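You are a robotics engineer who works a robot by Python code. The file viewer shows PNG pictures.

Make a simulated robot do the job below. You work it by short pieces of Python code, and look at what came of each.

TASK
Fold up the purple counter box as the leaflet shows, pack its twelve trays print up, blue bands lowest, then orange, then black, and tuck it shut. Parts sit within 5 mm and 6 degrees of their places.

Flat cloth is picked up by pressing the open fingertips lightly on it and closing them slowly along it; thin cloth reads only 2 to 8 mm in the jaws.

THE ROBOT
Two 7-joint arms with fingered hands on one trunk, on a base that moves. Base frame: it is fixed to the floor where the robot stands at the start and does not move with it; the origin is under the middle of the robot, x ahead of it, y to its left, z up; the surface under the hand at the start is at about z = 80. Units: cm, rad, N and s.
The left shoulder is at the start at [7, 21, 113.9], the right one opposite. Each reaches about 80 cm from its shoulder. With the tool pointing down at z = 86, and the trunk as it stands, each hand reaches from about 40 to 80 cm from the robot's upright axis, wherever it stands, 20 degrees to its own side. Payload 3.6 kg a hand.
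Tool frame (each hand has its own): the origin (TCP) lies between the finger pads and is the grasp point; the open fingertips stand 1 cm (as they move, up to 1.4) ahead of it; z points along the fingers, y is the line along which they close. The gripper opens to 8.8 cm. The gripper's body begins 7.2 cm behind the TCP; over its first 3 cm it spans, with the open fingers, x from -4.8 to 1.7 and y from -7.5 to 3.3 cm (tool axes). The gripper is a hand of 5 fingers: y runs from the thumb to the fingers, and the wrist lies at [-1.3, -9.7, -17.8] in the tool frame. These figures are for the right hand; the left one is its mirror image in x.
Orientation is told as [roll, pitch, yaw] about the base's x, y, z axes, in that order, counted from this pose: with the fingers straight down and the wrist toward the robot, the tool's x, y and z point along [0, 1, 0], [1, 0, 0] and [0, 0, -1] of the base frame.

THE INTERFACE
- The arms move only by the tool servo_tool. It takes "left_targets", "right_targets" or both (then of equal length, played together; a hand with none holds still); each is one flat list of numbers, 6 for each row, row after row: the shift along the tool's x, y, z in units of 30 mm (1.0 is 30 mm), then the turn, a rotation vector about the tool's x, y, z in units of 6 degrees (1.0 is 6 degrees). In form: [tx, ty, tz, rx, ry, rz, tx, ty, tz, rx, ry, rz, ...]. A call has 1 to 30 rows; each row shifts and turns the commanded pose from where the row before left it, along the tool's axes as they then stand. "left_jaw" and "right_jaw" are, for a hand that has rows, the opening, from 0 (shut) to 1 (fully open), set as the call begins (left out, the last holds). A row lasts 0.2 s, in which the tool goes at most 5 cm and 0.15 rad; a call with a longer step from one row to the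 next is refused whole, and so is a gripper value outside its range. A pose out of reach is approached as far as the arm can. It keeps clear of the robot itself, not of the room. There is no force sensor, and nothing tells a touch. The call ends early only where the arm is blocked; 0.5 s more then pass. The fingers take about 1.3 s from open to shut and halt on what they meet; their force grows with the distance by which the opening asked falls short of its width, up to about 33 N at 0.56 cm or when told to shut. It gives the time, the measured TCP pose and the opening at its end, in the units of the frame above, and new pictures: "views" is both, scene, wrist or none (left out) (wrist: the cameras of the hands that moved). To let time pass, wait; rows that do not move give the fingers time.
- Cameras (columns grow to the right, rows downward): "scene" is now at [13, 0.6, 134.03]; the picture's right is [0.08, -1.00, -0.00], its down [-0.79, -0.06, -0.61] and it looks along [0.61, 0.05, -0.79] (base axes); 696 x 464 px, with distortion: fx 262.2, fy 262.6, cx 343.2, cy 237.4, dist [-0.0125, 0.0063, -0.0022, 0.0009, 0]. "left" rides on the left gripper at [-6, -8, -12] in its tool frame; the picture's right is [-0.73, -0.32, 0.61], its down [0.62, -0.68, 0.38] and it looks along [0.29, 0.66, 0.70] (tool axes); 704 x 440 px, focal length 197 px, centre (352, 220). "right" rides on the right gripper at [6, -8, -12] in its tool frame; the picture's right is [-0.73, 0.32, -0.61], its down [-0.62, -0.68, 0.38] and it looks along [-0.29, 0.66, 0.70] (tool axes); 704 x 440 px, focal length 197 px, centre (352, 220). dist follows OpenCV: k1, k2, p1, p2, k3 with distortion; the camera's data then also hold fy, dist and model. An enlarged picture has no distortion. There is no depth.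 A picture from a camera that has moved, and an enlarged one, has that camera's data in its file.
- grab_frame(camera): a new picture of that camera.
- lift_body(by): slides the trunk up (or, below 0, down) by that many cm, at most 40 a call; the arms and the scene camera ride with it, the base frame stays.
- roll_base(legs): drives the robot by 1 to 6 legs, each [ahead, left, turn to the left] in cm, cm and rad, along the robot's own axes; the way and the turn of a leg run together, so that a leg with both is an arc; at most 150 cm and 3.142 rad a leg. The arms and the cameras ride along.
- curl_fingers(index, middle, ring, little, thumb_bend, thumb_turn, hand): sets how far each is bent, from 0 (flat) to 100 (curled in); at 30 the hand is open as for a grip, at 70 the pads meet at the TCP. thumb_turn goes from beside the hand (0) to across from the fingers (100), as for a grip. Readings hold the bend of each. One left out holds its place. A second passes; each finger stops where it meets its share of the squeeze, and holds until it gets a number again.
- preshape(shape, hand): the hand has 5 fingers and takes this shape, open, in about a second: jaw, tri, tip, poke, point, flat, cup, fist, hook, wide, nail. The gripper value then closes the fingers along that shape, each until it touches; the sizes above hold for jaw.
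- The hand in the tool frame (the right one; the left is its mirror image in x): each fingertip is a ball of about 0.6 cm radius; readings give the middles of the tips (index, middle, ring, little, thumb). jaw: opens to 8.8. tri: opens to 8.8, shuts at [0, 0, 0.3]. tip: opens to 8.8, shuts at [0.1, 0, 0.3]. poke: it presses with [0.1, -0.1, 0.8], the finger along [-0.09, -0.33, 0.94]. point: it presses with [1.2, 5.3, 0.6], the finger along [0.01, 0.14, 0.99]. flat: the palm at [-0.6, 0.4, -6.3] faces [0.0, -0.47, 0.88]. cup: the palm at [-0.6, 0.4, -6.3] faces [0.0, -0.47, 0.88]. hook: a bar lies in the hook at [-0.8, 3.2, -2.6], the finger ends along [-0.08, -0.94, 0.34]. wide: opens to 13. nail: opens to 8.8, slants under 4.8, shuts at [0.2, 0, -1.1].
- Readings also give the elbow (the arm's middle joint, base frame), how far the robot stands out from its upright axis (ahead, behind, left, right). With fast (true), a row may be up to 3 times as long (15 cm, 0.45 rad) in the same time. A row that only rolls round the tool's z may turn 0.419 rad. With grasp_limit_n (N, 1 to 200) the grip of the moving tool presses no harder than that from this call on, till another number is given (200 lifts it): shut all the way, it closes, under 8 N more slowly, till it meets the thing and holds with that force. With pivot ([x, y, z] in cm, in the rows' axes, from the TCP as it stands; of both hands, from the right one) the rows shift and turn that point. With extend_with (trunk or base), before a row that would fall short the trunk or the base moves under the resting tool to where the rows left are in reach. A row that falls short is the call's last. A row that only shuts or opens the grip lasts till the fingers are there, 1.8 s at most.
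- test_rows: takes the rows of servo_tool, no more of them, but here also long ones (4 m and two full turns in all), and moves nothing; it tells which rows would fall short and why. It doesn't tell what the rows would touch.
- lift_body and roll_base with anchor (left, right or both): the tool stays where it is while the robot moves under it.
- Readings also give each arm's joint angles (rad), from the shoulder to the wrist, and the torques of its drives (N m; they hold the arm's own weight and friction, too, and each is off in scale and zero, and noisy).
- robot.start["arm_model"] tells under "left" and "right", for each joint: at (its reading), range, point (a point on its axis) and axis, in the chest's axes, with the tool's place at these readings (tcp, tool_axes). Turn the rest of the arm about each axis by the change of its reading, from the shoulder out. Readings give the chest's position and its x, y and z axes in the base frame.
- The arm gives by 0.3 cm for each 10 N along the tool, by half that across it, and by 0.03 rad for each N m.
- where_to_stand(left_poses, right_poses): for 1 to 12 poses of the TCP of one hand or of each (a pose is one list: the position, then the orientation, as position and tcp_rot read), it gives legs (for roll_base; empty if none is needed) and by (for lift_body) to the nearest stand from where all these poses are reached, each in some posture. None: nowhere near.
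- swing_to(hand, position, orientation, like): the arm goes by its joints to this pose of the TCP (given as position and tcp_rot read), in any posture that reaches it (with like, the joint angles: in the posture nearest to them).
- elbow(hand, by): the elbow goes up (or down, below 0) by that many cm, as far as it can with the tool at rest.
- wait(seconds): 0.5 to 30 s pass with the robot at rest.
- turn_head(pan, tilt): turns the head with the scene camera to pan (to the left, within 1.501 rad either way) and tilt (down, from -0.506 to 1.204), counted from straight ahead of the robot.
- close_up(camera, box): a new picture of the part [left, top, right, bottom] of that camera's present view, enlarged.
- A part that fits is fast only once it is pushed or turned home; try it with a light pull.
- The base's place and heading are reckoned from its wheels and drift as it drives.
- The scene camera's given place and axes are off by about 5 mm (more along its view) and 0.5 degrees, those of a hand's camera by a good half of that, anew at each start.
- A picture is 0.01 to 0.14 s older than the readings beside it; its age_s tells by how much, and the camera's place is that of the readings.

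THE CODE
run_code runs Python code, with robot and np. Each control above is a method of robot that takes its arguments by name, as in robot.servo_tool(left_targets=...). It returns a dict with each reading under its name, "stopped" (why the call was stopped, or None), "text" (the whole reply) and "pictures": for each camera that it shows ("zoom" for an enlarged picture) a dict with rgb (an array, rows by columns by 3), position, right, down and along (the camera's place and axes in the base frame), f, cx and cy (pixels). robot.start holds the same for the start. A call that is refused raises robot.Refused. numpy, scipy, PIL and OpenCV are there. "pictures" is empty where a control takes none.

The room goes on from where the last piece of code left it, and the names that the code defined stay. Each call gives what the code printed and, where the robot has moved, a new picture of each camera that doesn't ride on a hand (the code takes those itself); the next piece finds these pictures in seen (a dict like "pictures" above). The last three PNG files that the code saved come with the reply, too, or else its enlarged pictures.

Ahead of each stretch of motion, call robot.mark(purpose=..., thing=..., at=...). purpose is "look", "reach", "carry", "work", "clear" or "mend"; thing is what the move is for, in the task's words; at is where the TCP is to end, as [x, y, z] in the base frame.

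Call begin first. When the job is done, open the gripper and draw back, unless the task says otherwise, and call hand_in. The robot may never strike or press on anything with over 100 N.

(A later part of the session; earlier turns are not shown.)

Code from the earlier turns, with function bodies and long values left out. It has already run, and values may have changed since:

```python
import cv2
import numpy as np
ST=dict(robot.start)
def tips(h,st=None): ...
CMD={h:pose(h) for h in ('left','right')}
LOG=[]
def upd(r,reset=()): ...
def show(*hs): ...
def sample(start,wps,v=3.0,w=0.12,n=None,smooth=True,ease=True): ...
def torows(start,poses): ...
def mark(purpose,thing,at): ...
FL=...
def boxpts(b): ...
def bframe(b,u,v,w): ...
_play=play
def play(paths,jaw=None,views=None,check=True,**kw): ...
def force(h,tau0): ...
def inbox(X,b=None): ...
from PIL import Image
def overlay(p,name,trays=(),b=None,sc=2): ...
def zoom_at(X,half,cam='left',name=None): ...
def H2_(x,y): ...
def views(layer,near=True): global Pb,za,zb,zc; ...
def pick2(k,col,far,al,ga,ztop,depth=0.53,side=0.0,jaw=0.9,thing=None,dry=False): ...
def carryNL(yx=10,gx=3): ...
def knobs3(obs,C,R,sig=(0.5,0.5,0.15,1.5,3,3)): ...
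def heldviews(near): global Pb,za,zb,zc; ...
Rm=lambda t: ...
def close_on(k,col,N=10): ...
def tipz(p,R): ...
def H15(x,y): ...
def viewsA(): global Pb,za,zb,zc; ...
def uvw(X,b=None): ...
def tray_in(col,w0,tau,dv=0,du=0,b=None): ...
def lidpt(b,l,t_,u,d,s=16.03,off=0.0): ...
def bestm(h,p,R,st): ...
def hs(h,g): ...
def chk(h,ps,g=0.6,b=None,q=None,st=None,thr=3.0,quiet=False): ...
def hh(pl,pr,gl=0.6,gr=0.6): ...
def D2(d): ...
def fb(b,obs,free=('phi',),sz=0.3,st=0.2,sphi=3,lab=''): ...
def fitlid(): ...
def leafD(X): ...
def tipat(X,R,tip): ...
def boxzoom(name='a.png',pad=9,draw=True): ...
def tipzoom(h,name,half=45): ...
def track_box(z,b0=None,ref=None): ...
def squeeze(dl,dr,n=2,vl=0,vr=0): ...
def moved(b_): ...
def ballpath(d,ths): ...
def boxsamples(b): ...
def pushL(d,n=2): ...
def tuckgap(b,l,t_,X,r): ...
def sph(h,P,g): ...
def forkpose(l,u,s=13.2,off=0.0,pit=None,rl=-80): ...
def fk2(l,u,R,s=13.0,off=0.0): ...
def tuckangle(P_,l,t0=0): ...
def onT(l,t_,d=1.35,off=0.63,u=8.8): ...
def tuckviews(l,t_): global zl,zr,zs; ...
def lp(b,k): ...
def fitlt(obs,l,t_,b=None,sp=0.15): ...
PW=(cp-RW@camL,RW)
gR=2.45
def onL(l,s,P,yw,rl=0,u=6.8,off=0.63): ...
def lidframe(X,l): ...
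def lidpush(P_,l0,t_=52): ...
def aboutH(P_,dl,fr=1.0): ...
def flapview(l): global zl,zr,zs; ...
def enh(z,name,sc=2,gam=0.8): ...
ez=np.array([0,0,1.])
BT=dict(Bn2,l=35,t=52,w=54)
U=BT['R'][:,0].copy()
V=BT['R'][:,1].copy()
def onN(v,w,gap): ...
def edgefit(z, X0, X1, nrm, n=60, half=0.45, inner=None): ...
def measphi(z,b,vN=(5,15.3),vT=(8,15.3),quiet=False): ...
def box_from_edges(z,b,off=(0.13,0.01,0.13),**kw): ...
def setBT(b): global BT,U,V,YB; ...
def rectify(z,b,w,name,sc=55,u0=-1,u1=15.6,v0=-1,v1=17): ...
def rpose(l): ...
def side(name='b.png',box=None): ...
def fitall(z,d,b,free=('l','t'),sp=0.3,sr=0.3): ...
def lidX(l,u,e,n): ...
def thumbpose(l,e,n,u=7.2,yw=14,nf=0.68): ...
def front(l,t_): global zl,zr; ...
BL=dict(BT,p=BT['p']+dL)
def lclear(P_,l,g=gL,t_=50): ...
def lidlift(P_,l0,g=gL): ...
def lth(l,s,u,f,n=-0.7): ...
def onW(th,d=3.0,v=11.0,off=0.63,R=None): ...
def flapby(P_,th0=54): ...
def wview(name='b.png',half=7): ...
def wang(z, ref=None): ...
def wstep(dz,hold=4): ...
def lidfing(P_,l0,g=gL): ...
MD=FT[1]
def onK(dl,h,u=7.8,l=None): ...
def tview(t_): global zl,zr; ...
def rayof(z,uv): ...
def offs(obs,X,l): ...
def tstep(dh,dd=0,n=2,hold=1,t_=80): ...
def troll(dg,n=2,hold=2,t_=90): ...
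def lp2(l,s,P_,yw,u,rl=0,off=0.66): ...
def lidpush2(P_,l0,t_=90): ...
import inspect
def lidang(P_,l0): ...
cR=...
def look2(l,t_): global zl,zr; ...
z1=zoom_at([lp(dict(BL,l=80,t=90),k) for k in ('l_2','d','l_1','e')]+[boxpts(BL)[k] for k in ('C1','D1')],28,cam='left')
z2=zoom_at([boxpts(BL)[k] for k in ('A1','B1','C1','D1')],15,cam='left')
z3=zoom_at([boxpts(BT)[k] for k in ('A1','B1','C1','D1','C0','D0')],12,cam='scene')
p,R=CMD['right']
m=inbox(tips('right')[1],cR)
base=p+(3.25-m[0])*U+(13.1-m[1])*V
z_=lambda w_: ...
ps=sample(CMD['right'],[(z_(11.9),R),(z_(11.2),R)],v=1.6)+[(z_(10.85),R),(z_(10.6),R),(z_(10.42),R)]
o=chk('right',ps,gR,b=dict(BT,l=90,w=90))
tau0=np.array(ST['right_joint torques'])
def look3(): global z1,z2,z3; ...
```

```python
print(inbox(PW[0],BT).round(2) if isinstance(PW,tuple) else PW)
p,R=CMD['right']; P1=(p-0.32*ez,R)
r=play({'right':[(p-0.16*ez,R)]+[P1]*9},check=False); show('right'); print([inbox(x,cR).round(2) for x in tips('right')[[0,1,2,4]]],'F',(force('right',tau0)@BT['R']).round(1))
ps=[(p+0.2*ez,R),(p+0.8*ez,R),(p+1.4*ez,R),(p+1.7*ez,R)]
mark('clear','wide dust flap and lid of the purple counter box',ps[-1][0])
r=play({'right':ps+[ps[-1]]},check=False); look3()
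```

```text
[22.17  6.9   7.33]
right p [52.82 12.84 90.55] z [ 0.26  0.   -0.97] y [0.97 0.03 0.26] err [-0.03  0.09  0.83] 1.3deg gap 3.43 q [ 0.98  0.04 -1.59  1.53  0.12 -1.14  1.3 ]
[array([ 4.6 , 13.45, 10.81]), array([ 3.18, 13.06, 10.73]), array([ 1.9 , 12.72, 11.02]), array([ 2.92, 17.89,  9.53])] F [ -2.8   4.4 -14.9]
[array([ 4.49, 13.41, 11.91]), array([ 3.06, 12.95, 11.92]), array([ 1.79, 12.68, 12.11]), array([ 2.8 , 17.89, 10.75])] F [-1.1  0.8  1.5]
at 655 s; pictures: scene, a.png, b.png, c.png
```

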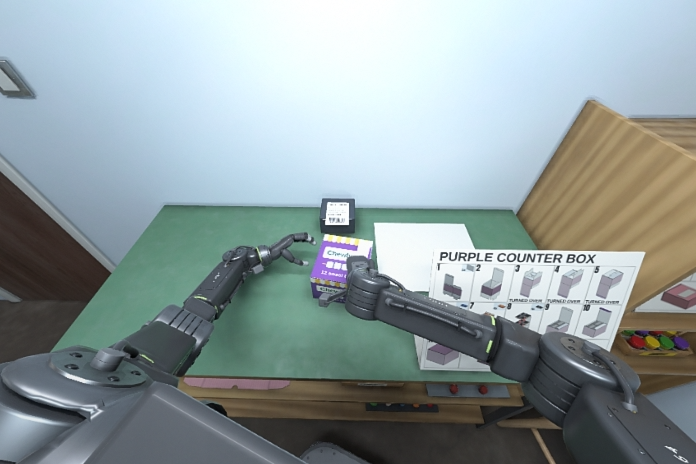

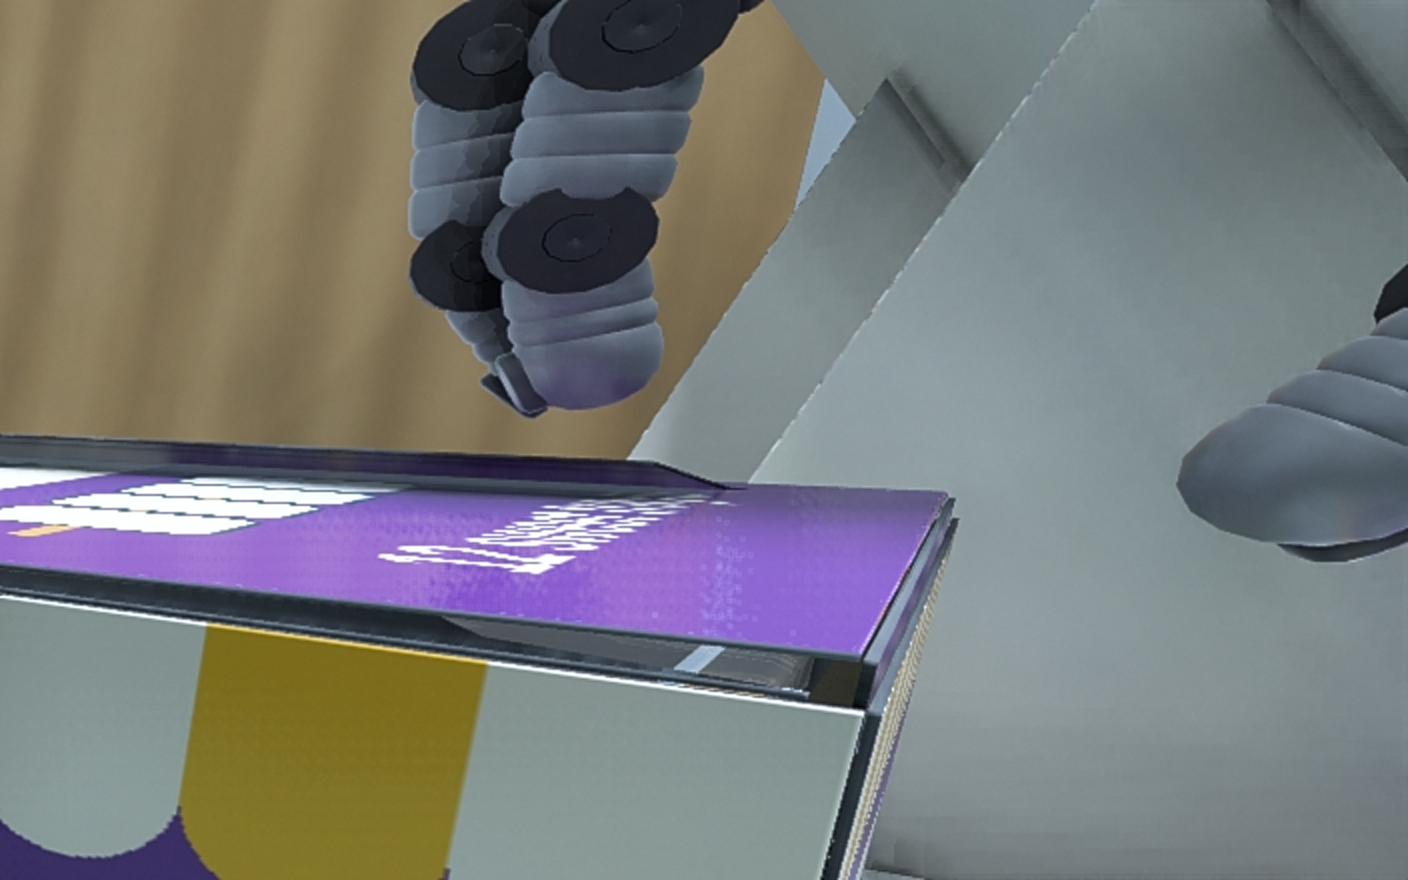

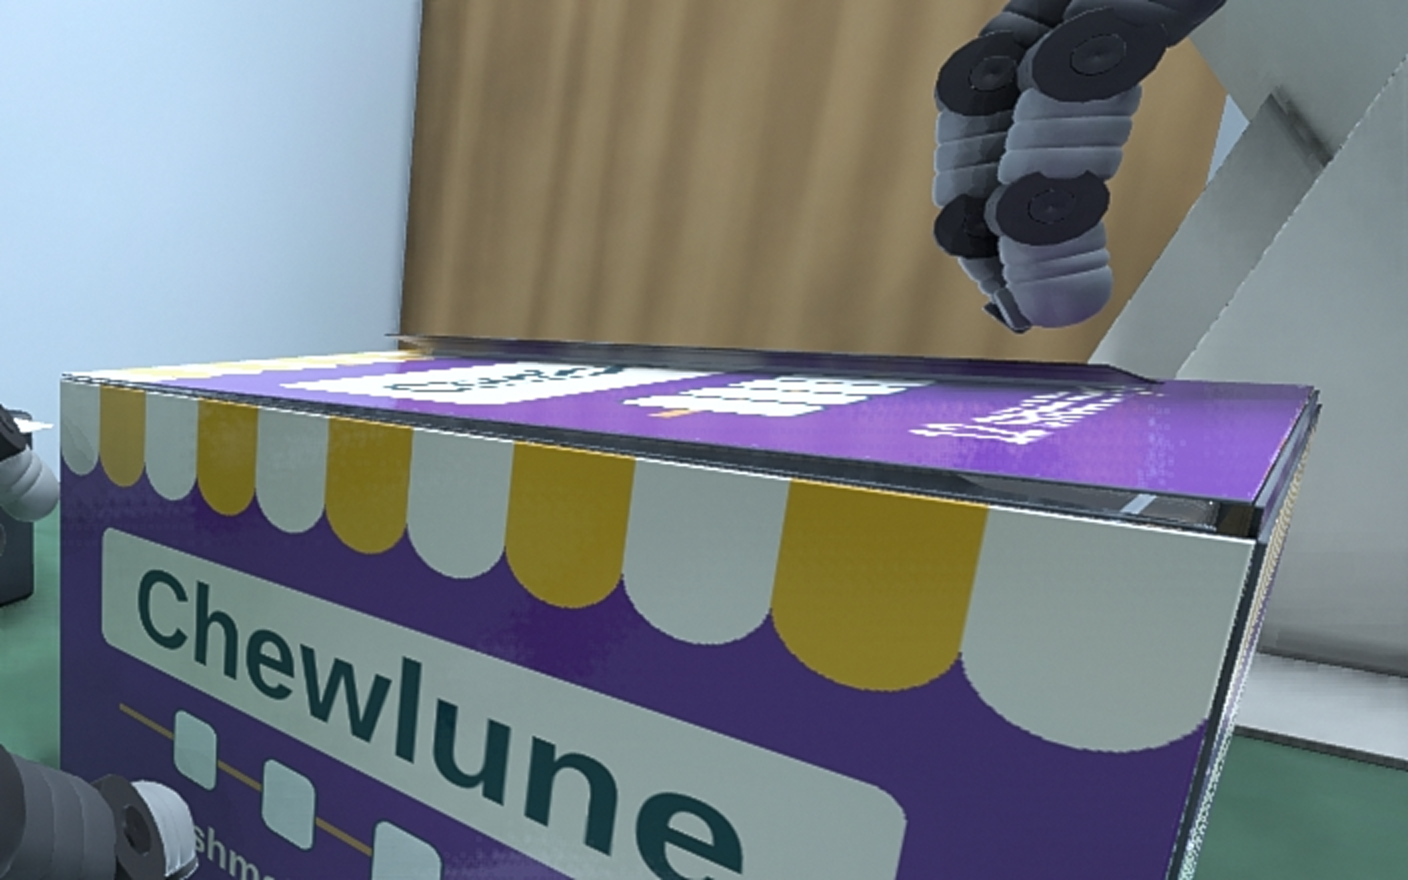

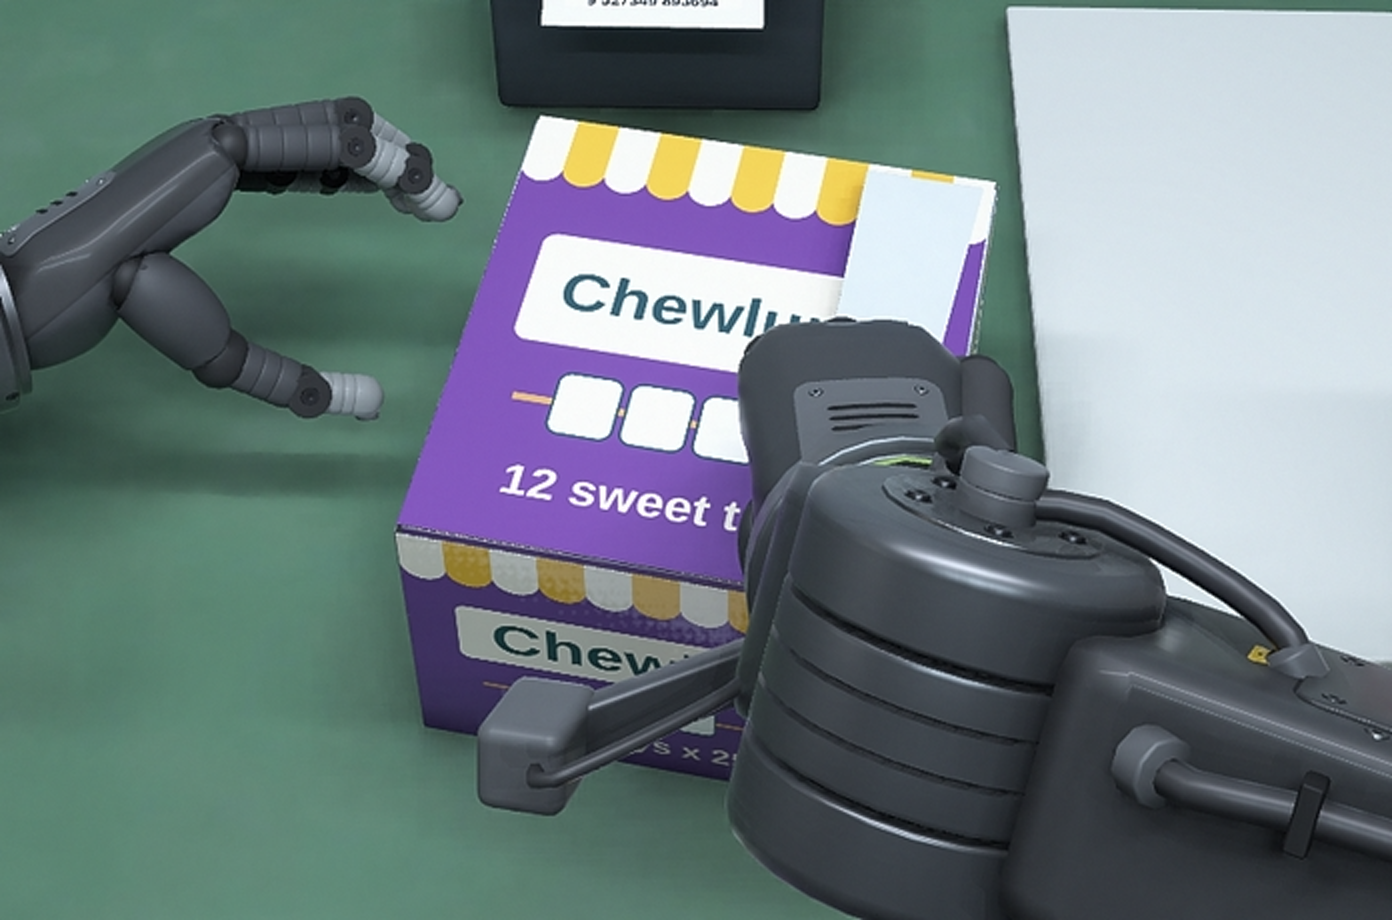

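```python
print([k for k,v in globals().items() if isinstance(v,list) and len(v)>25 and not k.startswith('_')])
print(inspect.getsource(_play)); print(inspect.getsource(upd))
p,R=CMD['right']; ft=np.array(ST['right_fingertips']); print(ft)
for v_ in (8.0,):
    P_=tipat(bframe(cR,0.45,v_,10.66),R,ft[0]); o=chk('right',[P_],gR,b=dict(cR,l=89,w=90)); print([inbox(P_[0]+R@f,cR).round(2) for f in ft])
    X,r_,Nm=sph('right',P_,gR); Y=inbox(X,cR)
    for y,rr,n in zip(Y,r_,Nm):
        if y[2]-rr<11.0: print(n,y.round(2),rr)
```

```text
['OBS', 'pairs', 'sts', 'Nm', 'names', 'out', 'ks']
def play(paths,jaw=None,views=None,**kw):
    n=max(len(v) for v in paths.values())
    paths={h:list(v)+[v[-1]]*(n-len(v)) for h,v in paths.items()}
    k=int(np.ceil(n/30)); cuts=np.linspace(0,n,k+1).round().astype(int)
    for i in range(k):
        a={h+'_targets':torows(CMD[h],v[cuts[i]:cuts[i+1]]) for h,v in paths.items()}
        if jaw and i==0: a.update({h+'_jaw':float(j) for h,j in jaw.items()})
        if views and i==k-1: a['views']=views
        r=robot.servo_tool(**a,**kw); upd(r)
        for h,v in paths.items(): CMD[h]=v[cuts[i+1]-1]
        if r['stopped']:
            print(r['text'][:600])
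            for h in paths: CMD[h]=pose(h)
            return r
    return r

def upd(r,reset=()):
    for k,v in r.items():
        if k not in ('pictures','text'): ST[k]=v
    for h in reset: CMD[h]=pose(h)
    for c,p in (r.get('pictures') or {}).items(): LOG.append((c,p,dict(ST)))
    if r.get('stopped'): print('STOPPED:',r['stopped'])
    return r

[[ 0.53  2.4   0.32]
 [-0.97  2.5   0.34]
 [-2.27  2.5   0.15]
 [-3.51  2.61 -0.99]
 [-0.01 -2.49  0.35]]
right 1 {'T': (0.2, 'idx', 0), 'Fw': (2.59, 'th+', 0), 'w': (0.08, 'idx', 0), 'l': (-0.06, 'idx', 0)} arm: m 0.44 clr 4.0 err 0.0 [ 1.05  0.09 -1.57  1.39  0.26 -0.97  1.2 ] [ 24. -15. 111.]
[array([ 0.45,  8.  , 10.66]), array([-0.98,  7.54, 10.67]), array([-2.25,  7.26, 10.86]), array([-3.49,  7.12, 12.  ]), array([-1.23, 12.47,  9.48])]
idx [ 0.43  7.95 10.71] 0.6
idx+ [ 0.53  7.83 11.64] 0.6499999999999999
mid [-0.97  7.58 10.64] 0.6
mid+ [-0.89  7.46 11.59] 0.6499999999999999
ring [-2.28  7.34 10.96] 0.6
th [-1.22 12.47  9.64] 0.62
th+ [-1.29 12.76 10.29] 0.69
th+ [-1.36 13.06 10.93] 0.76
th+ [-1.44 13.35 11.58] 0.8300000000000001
at 655 s; pictures: none, as the robot has not moved
```

```python
p,R=CMD['right']; IXn=ft[0]
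at=lambda u,v,w: tipat(bframe(cR,u,v,w),R,IXn)
ps=sample(CMD['right'],[at(2.0,11.8,12.4),at(0.6,8.3,11.9),at(0.58,8.0,11.1)],v=1.8)
o=chk('right',ps,gR,b=dict(cR,l=89,w=81))
mark('work','crease of the wide dust flap',at(0.58,8,10.6)[0])
r=play({'right':ps}); tau0=np.array(ST['right_joint torques']); print([inbox(x,cR).round(2) for x in tips('right')[[0,1,4]]])
e=inbox(tips('right')[0],cR); du=0.58-e[0]
ps=[at(0.58,8,w_) for w_ in (10.8,10.55,10.3,10.1,10.1)]
r=play({'right':ps},check=False); show('right'); look3()
```

```text
right 6 {'T': (0.49, 'th', 5), 'Fw': (0.82, 'th', 2), 'w': (0.42, 'idx', 5), 'l': (0.38, 'idx', 5)} arm: m 0.25 clr 4.2 err 0.0 [ 1.06  0.09 -1.56  1.4   0.26 -0.98  1.2 ] [ 24. -15. 111.]
[array([ 0.45,  8.03, 11.23]), array([-0.84,  7.59, 11.22]), array([-1.23, 12.51, 10.07])]
right p [57.36  7.71 90.33] z [ 0.24  0.01 -0.97] y [0.97 0.03 0.24] err [ 0.06 -0.06  0.46] 0.6deg gap 3.56 q [ 1.04  0.09 -1.56  1.39  0.23 -0.97  1.21]
[array([ 0.55,  7.8 , 10.66]), array([-0.75,  7.48, 10.57]), array([-2.16,  7.19, 10.78]), array([-1.14, 12.39,  9.36])] F [-1.6  2.2 -7.9]
at 658 s; pictures: scene, a.png, b.png, c.png
```

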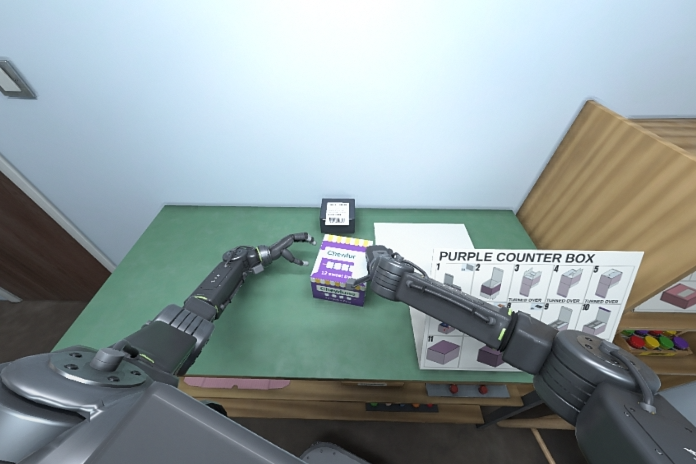

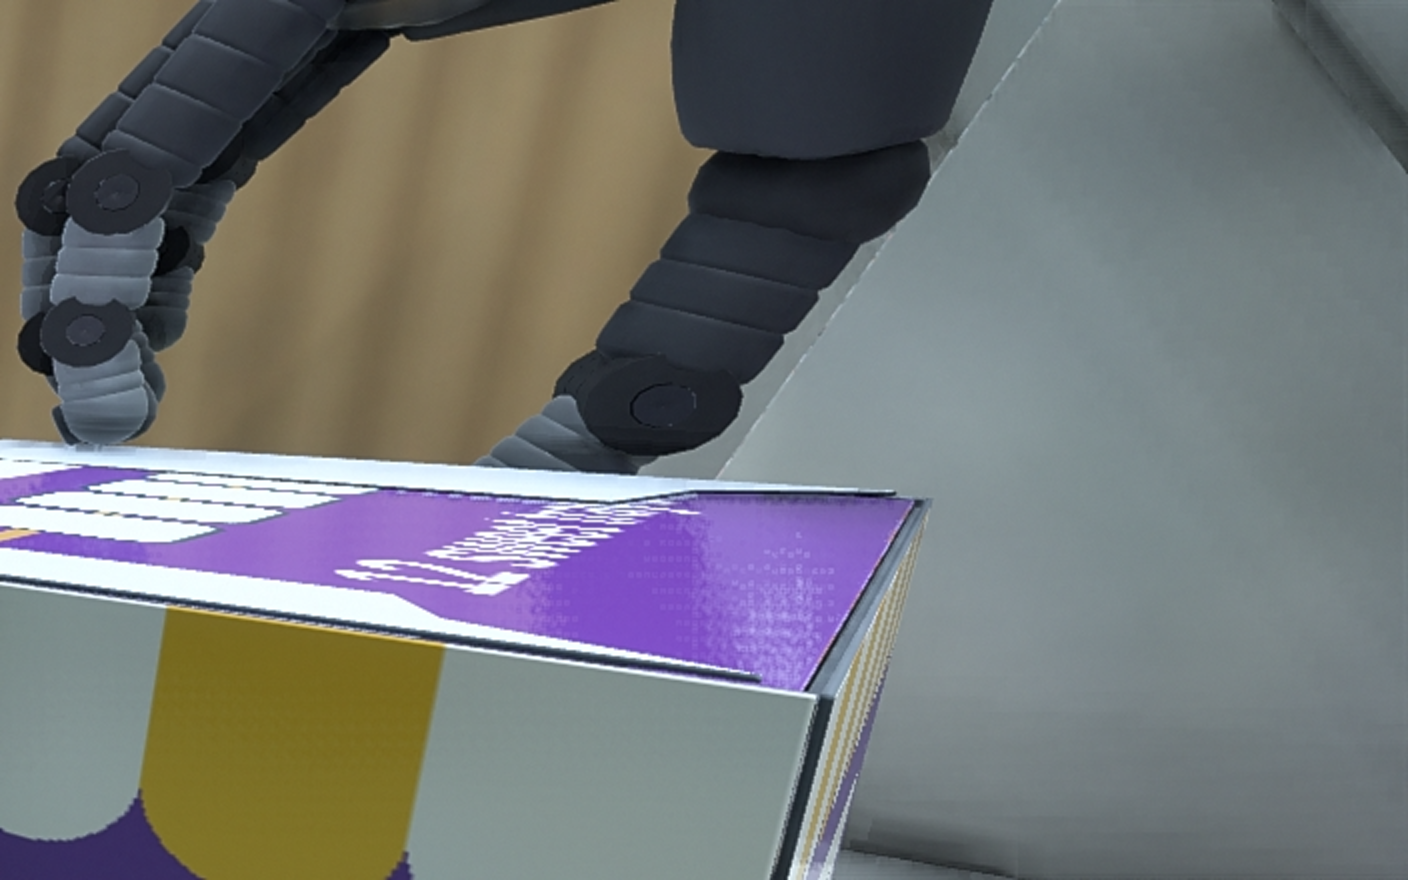

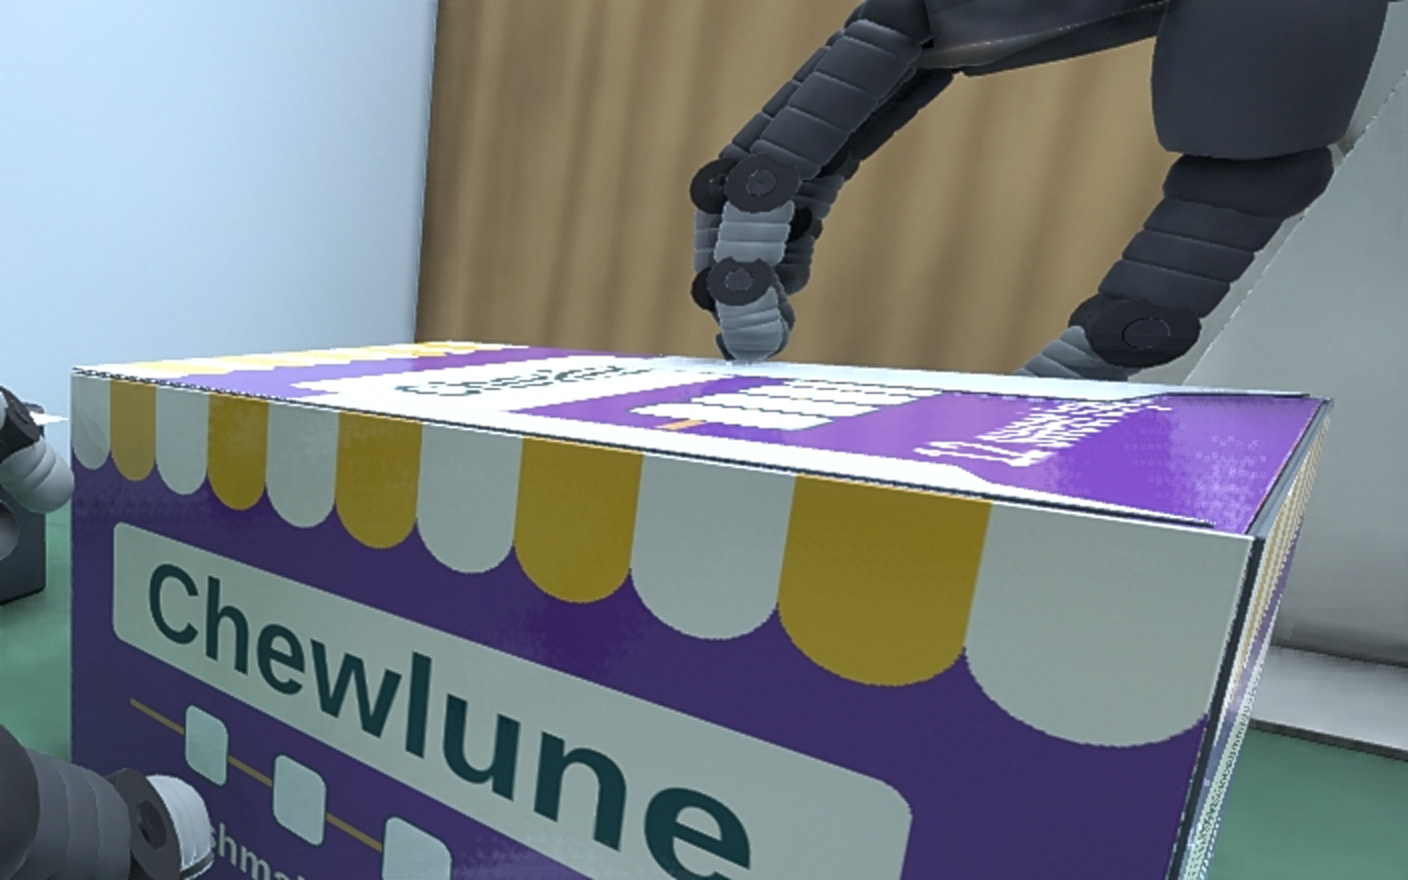

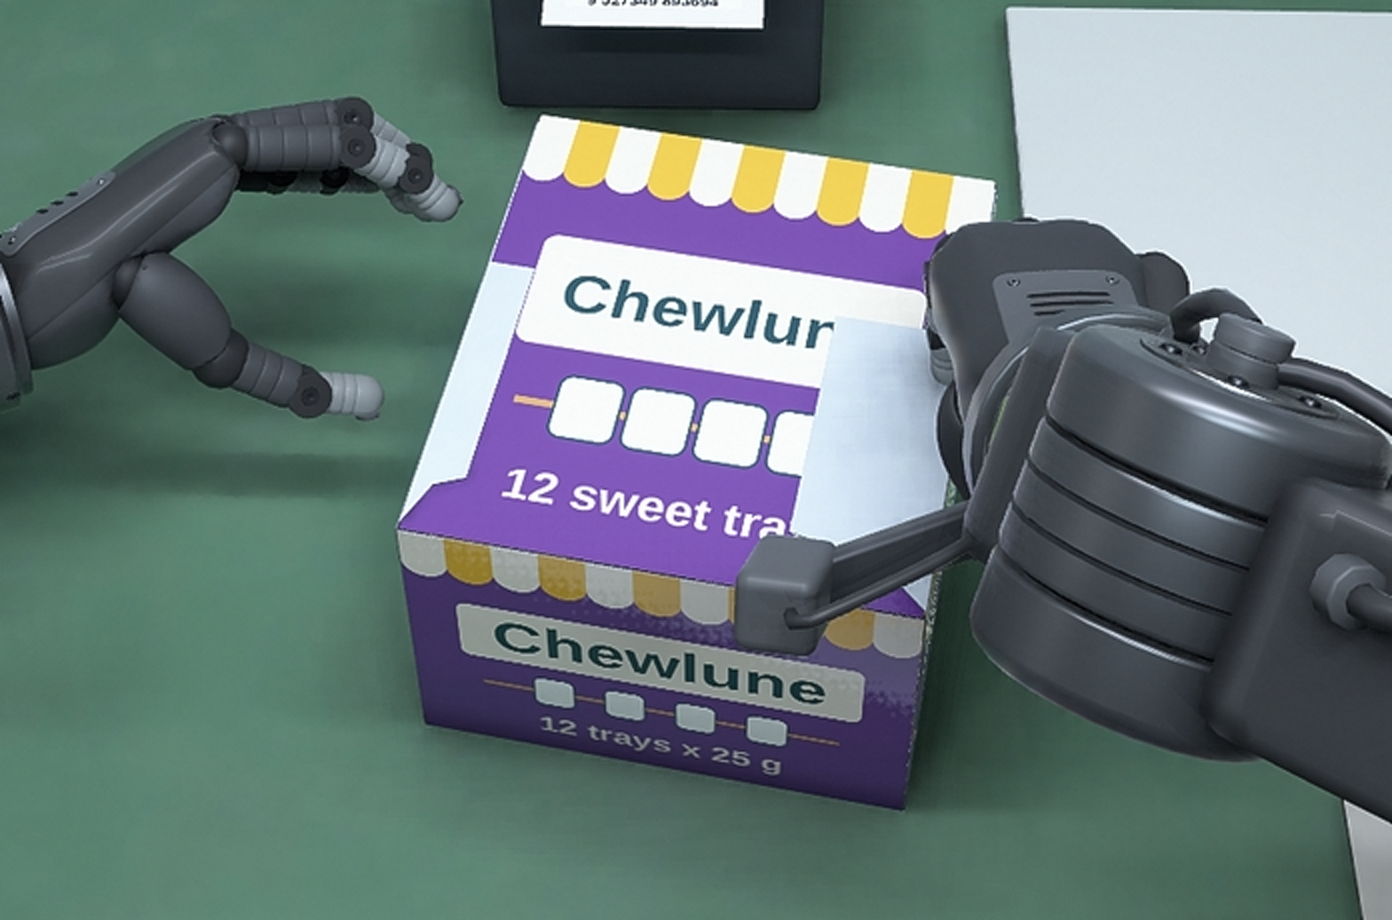

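```python
ps=[at(0.58,8,w_) for w_ in (9.85,9.6,9.5,9.5)]
r=play({'right':ps},check=False); print([inbox(x,cR).round(2) for x in tips('right')[[0,1,4]]],'F',(force('right',tau0)@BT['R']).round(1))
upd(robot.wait(seconds=7)); print([inbox(x,cR).round(2) for x in tips('right')[[0,1,4]]],'F',(force('right',tau0)@BT['R']).round(1))
ps=[at(0.58,8,w_) for w_ in (9.9,10.4,10.9,11.4,11.6,11.6)]
mark('clear','crease of the wide dust flap',ps[-1][0])
r=play({'right':ps},check=False); look3()
```

```text
[array([ 0.64,  7.87, 10.62]), array([-0.63,  7.63, 10.49]), array([-1.02, 12.51,  9.22])] F [ -1.8   4.1 -17.1]
[array([ 0.58,  7.73, 10.68]), array([-0.74,  7.41, 10.7 ]), array([-1.12, 12.3 ,  9.42])] F [ -2.    6.1 -17.7]
[array([ 0.63,  7.97, 11.66]), array([-0.64,  7.56, 11.66]), array([-2.05,  7.27, 11.88]), array([-1.04, 12.48, 10.51])] F [-1.9  2.4  2.5]
at 668 s; pictures: scene, a.png, b.png, c.png
```

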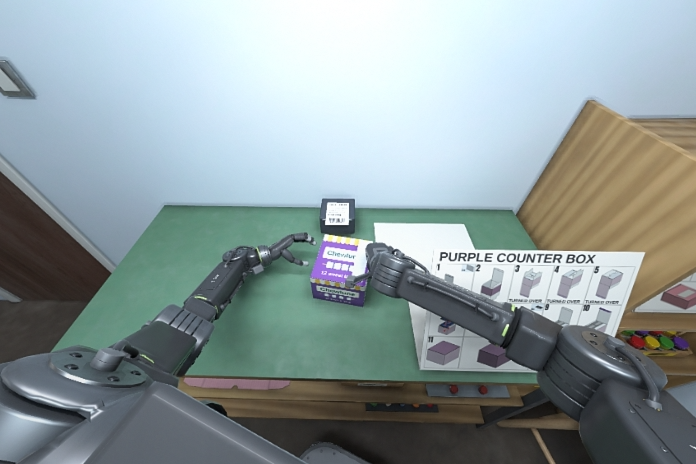

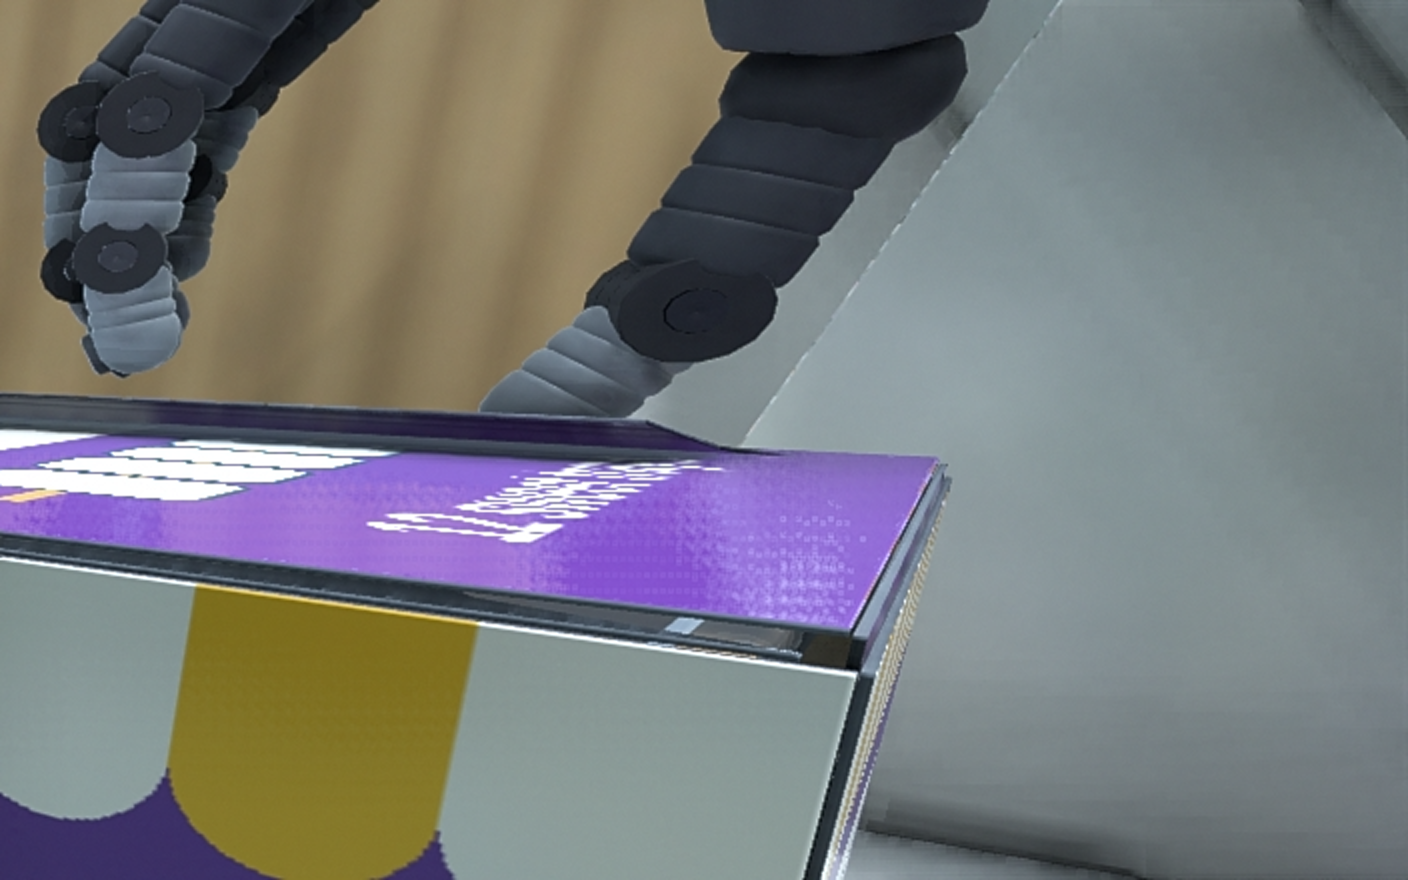

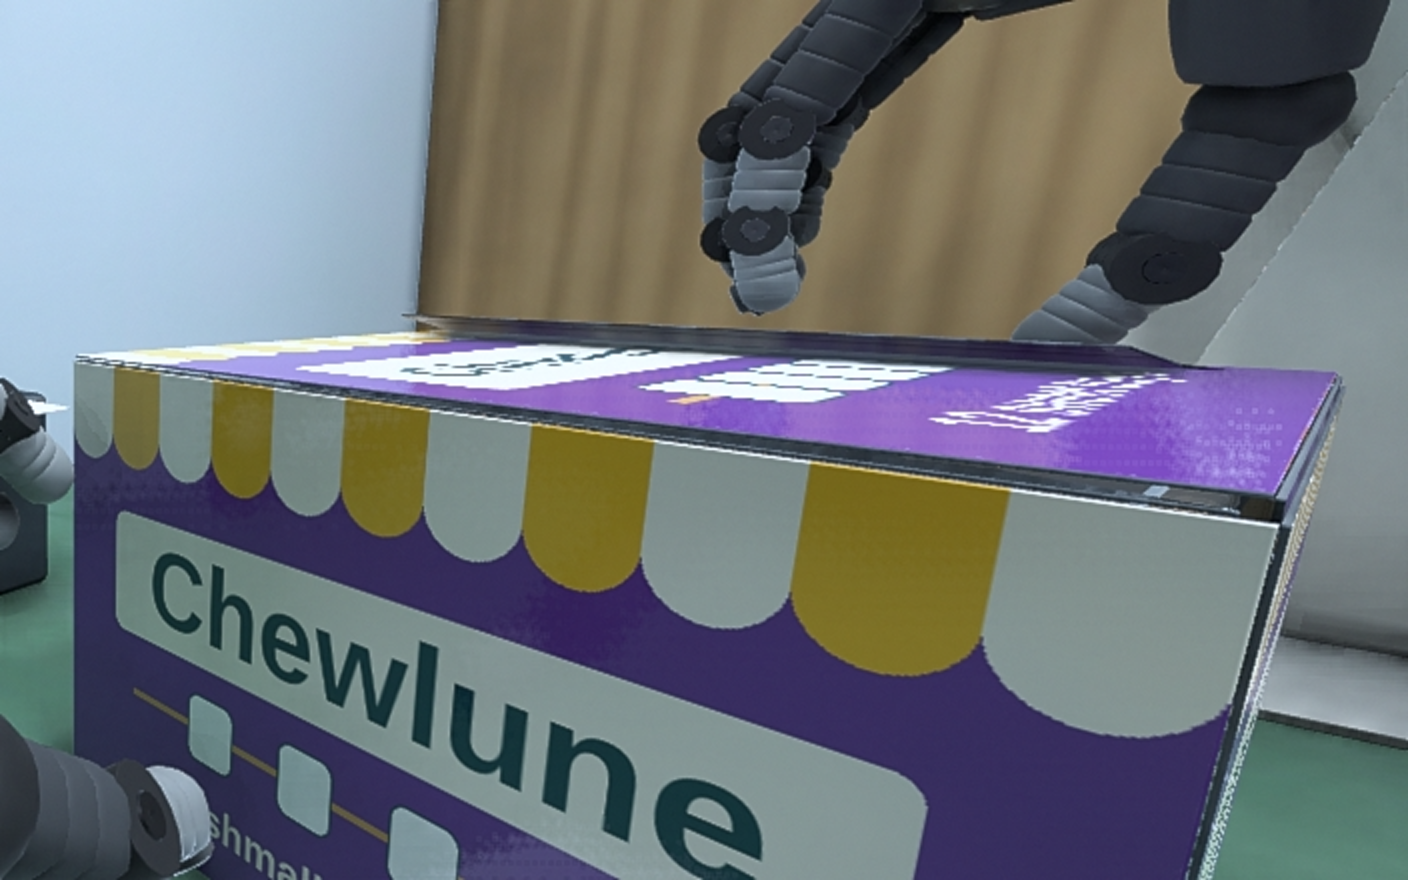

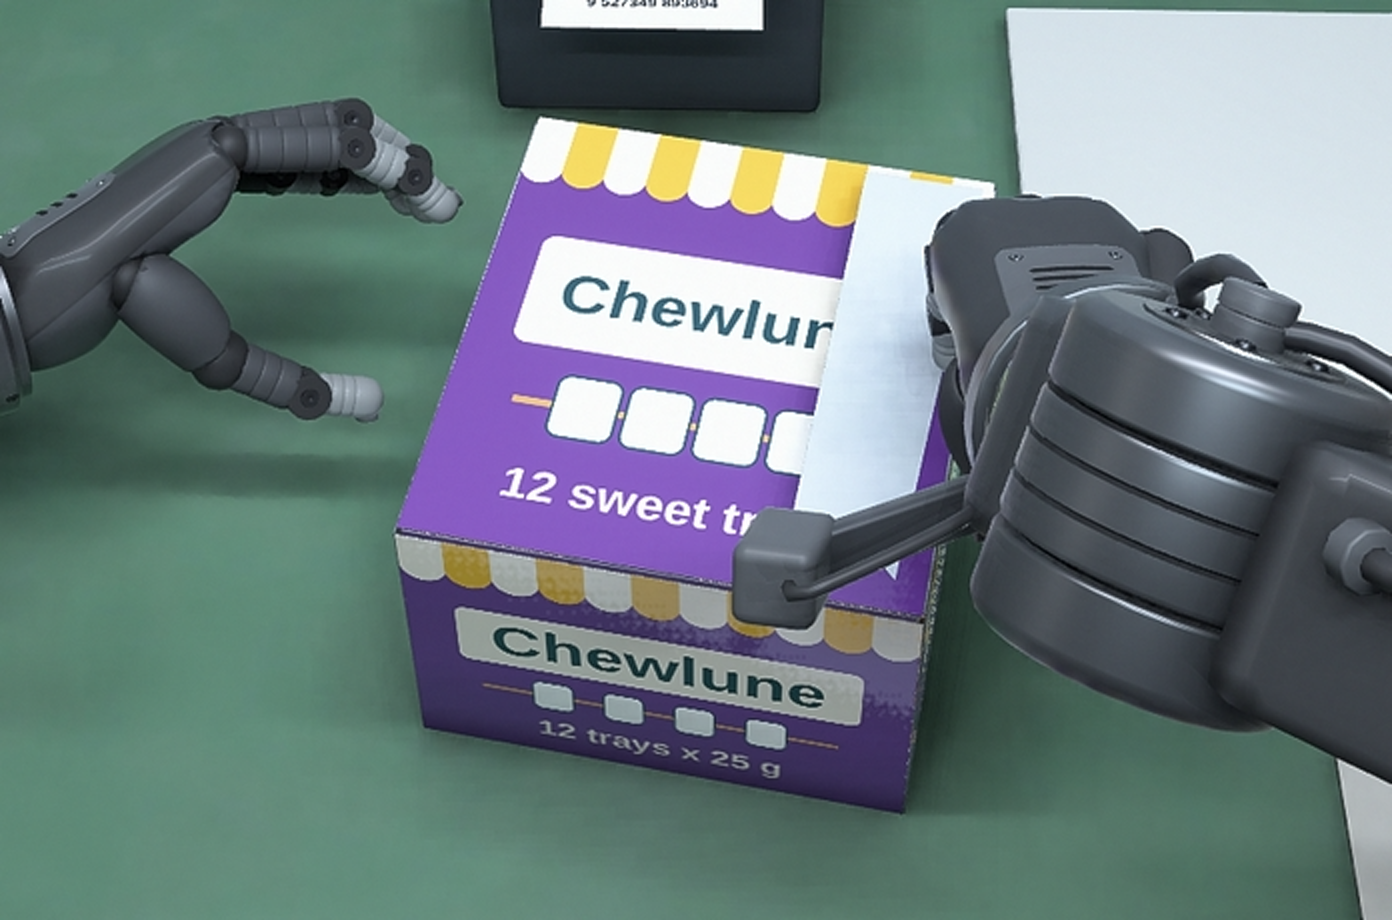

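```python
import os,glob
print(os.getcwd(), [(f,os.path.getsize(f)) for f in sorted(glob.glob('*'),key=os.path.getmtime)])
def desc(v):
    if isinstance(v,dict) and 'rgb' in v: return ('pic',np.asarray(v['rgb']).shape,round(float(v['f'])),np.round(v['position']).tolist())
    if isinstance(v,np.ndarray) and v.ndim==3 and v.shape[2]==3 and v.shape[0]>100: return ('img',v.shape)
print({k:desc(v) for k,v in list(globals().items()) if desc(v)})
print(len(LOG))
```

```text
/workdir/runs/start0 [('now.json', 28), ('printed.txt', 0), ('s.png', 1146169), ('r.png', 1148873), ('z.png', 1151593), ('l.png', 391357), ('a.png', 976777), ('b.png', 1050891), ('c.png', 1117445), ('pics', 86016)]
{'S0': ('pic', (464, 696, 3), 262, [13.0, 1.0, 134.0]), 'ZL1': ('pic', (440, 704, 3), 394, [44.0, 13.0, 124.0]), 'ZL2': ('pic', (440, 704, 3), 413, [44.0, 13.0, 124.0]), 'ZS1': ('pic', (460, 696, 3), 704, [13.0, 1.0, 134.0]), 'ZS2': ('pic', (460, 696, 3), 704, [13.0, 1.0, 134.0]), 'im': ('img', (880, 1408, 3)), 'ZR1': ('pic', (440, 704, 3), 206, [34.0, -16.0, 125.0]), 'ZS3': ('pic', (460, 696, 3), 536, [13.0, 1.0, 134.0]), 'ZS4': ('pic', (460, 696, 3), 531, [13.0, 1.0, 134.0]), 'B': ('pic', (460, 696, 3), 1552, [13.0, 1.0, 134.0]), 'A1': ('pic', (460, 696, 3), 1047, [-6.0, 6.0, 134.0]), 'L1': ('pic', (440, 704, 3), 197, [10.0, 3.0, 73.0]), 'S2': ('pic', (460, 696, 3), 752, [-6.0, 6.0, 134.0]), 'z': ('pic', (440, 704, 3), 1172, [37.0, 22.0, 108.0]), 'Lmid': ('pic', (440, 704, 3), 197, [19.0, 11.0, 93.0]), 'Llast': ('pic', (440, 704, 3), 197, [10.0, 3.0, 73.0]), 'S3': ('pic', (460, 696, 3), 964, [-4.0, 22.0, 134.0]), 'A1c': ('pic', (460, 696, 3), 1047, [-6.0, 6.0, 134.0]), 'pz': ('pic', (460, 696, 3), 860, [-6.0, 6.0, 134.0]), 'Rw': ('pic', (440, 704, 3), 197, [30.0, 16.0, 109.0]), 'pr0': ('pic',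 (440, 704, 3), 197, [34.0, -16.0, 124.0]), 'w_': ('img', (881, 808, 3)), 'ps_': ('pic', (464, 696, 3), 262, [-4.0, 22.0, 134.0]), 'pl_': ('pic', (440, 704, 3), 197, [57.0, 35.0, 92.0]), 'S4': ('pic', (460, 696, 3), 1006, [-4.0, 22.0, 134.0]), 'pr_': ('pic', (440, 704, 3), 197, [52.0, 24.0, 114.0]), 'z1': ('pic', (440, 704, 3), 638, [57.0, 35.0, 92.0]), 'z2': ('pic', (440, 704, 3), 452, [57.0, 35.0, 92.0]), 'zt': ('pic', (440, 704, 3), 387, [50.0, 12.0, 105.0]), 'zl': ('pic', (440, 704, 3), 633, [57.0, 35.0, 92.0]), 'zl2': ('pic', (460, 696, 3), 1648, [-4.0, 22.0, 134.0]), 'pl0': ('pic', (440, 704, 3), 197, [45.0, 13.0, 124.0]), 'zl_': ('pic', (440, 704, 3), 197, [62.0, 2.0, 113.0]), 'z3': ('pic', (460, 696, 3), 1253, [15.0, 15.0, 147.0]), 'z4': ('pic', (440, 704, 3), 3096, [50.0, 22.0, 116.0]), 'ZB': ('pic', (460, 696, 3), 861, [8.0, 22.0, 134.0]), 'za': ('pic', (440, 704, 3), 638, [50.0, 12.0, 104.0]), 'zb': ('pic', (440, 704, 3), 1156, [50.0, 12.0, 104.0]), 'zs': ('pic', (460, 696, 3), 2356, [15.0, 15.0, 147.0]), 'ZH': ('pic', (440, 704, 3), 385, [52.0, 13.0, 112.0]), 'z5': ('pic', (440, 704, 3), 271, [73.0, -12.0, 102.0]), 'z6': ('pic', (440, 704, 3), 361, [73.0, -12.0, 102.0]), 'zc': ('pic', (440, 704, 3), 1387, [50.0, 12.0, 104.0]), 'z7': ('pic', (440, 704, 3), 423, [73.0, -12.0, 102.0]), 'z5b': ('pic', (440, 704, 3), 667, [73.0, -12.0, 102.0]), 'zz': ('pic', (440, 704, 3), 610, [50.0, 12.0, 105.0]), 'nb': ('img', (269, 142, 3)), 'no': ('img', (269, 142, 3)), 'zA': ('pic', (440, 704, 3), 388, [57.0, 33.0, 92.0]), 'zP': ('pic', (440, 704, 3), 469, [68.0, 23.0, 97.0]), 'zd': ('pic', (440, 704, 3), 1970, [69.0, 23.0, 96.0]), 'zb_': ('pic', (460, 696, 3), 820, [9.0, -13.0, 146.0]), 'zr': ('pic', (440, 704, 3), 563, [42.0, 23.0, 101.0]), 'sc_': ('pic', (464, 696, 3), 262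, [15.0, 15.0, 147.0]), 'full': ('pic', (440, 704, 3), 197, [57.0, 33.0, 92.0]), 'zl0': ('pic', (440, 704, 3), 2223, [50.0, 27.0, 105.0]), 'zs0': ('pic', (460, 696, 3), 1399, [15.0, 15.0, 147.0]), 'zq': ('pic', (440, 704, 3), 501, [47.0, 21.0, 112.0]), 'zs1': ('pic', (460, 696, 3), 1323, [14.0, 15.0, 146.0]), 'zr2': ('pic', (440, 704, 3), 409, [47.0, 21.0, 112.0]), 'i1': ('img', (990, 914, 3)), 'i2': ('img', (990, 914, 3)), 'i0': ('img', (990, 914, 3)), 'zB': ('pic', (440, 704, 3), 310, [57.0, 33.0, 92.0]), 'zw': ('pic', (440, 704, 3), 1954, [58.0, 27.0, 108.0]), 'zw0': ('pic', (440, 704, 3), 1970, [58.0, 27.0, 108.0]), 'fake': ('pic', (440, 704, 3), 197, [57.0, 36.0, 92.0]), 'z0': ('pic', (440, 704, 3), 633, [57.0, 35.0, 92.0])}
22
at 668 s; pictures: none, as the robot has not moved
```

```python
for k,nm in (('ZS1','a.png'),('ZS3','b.png'),('zb_','c.png')):
    Image.fromarray(cv2.resize(np.asarray(globals()[k]['rgb']).astype(np.uint8),None,fx=2,fy=2,interpolation=cv2.INTER_CUBIC)).save(nm)
```

```text
at 668 s; pictures: a.png, b.png, c.png
```

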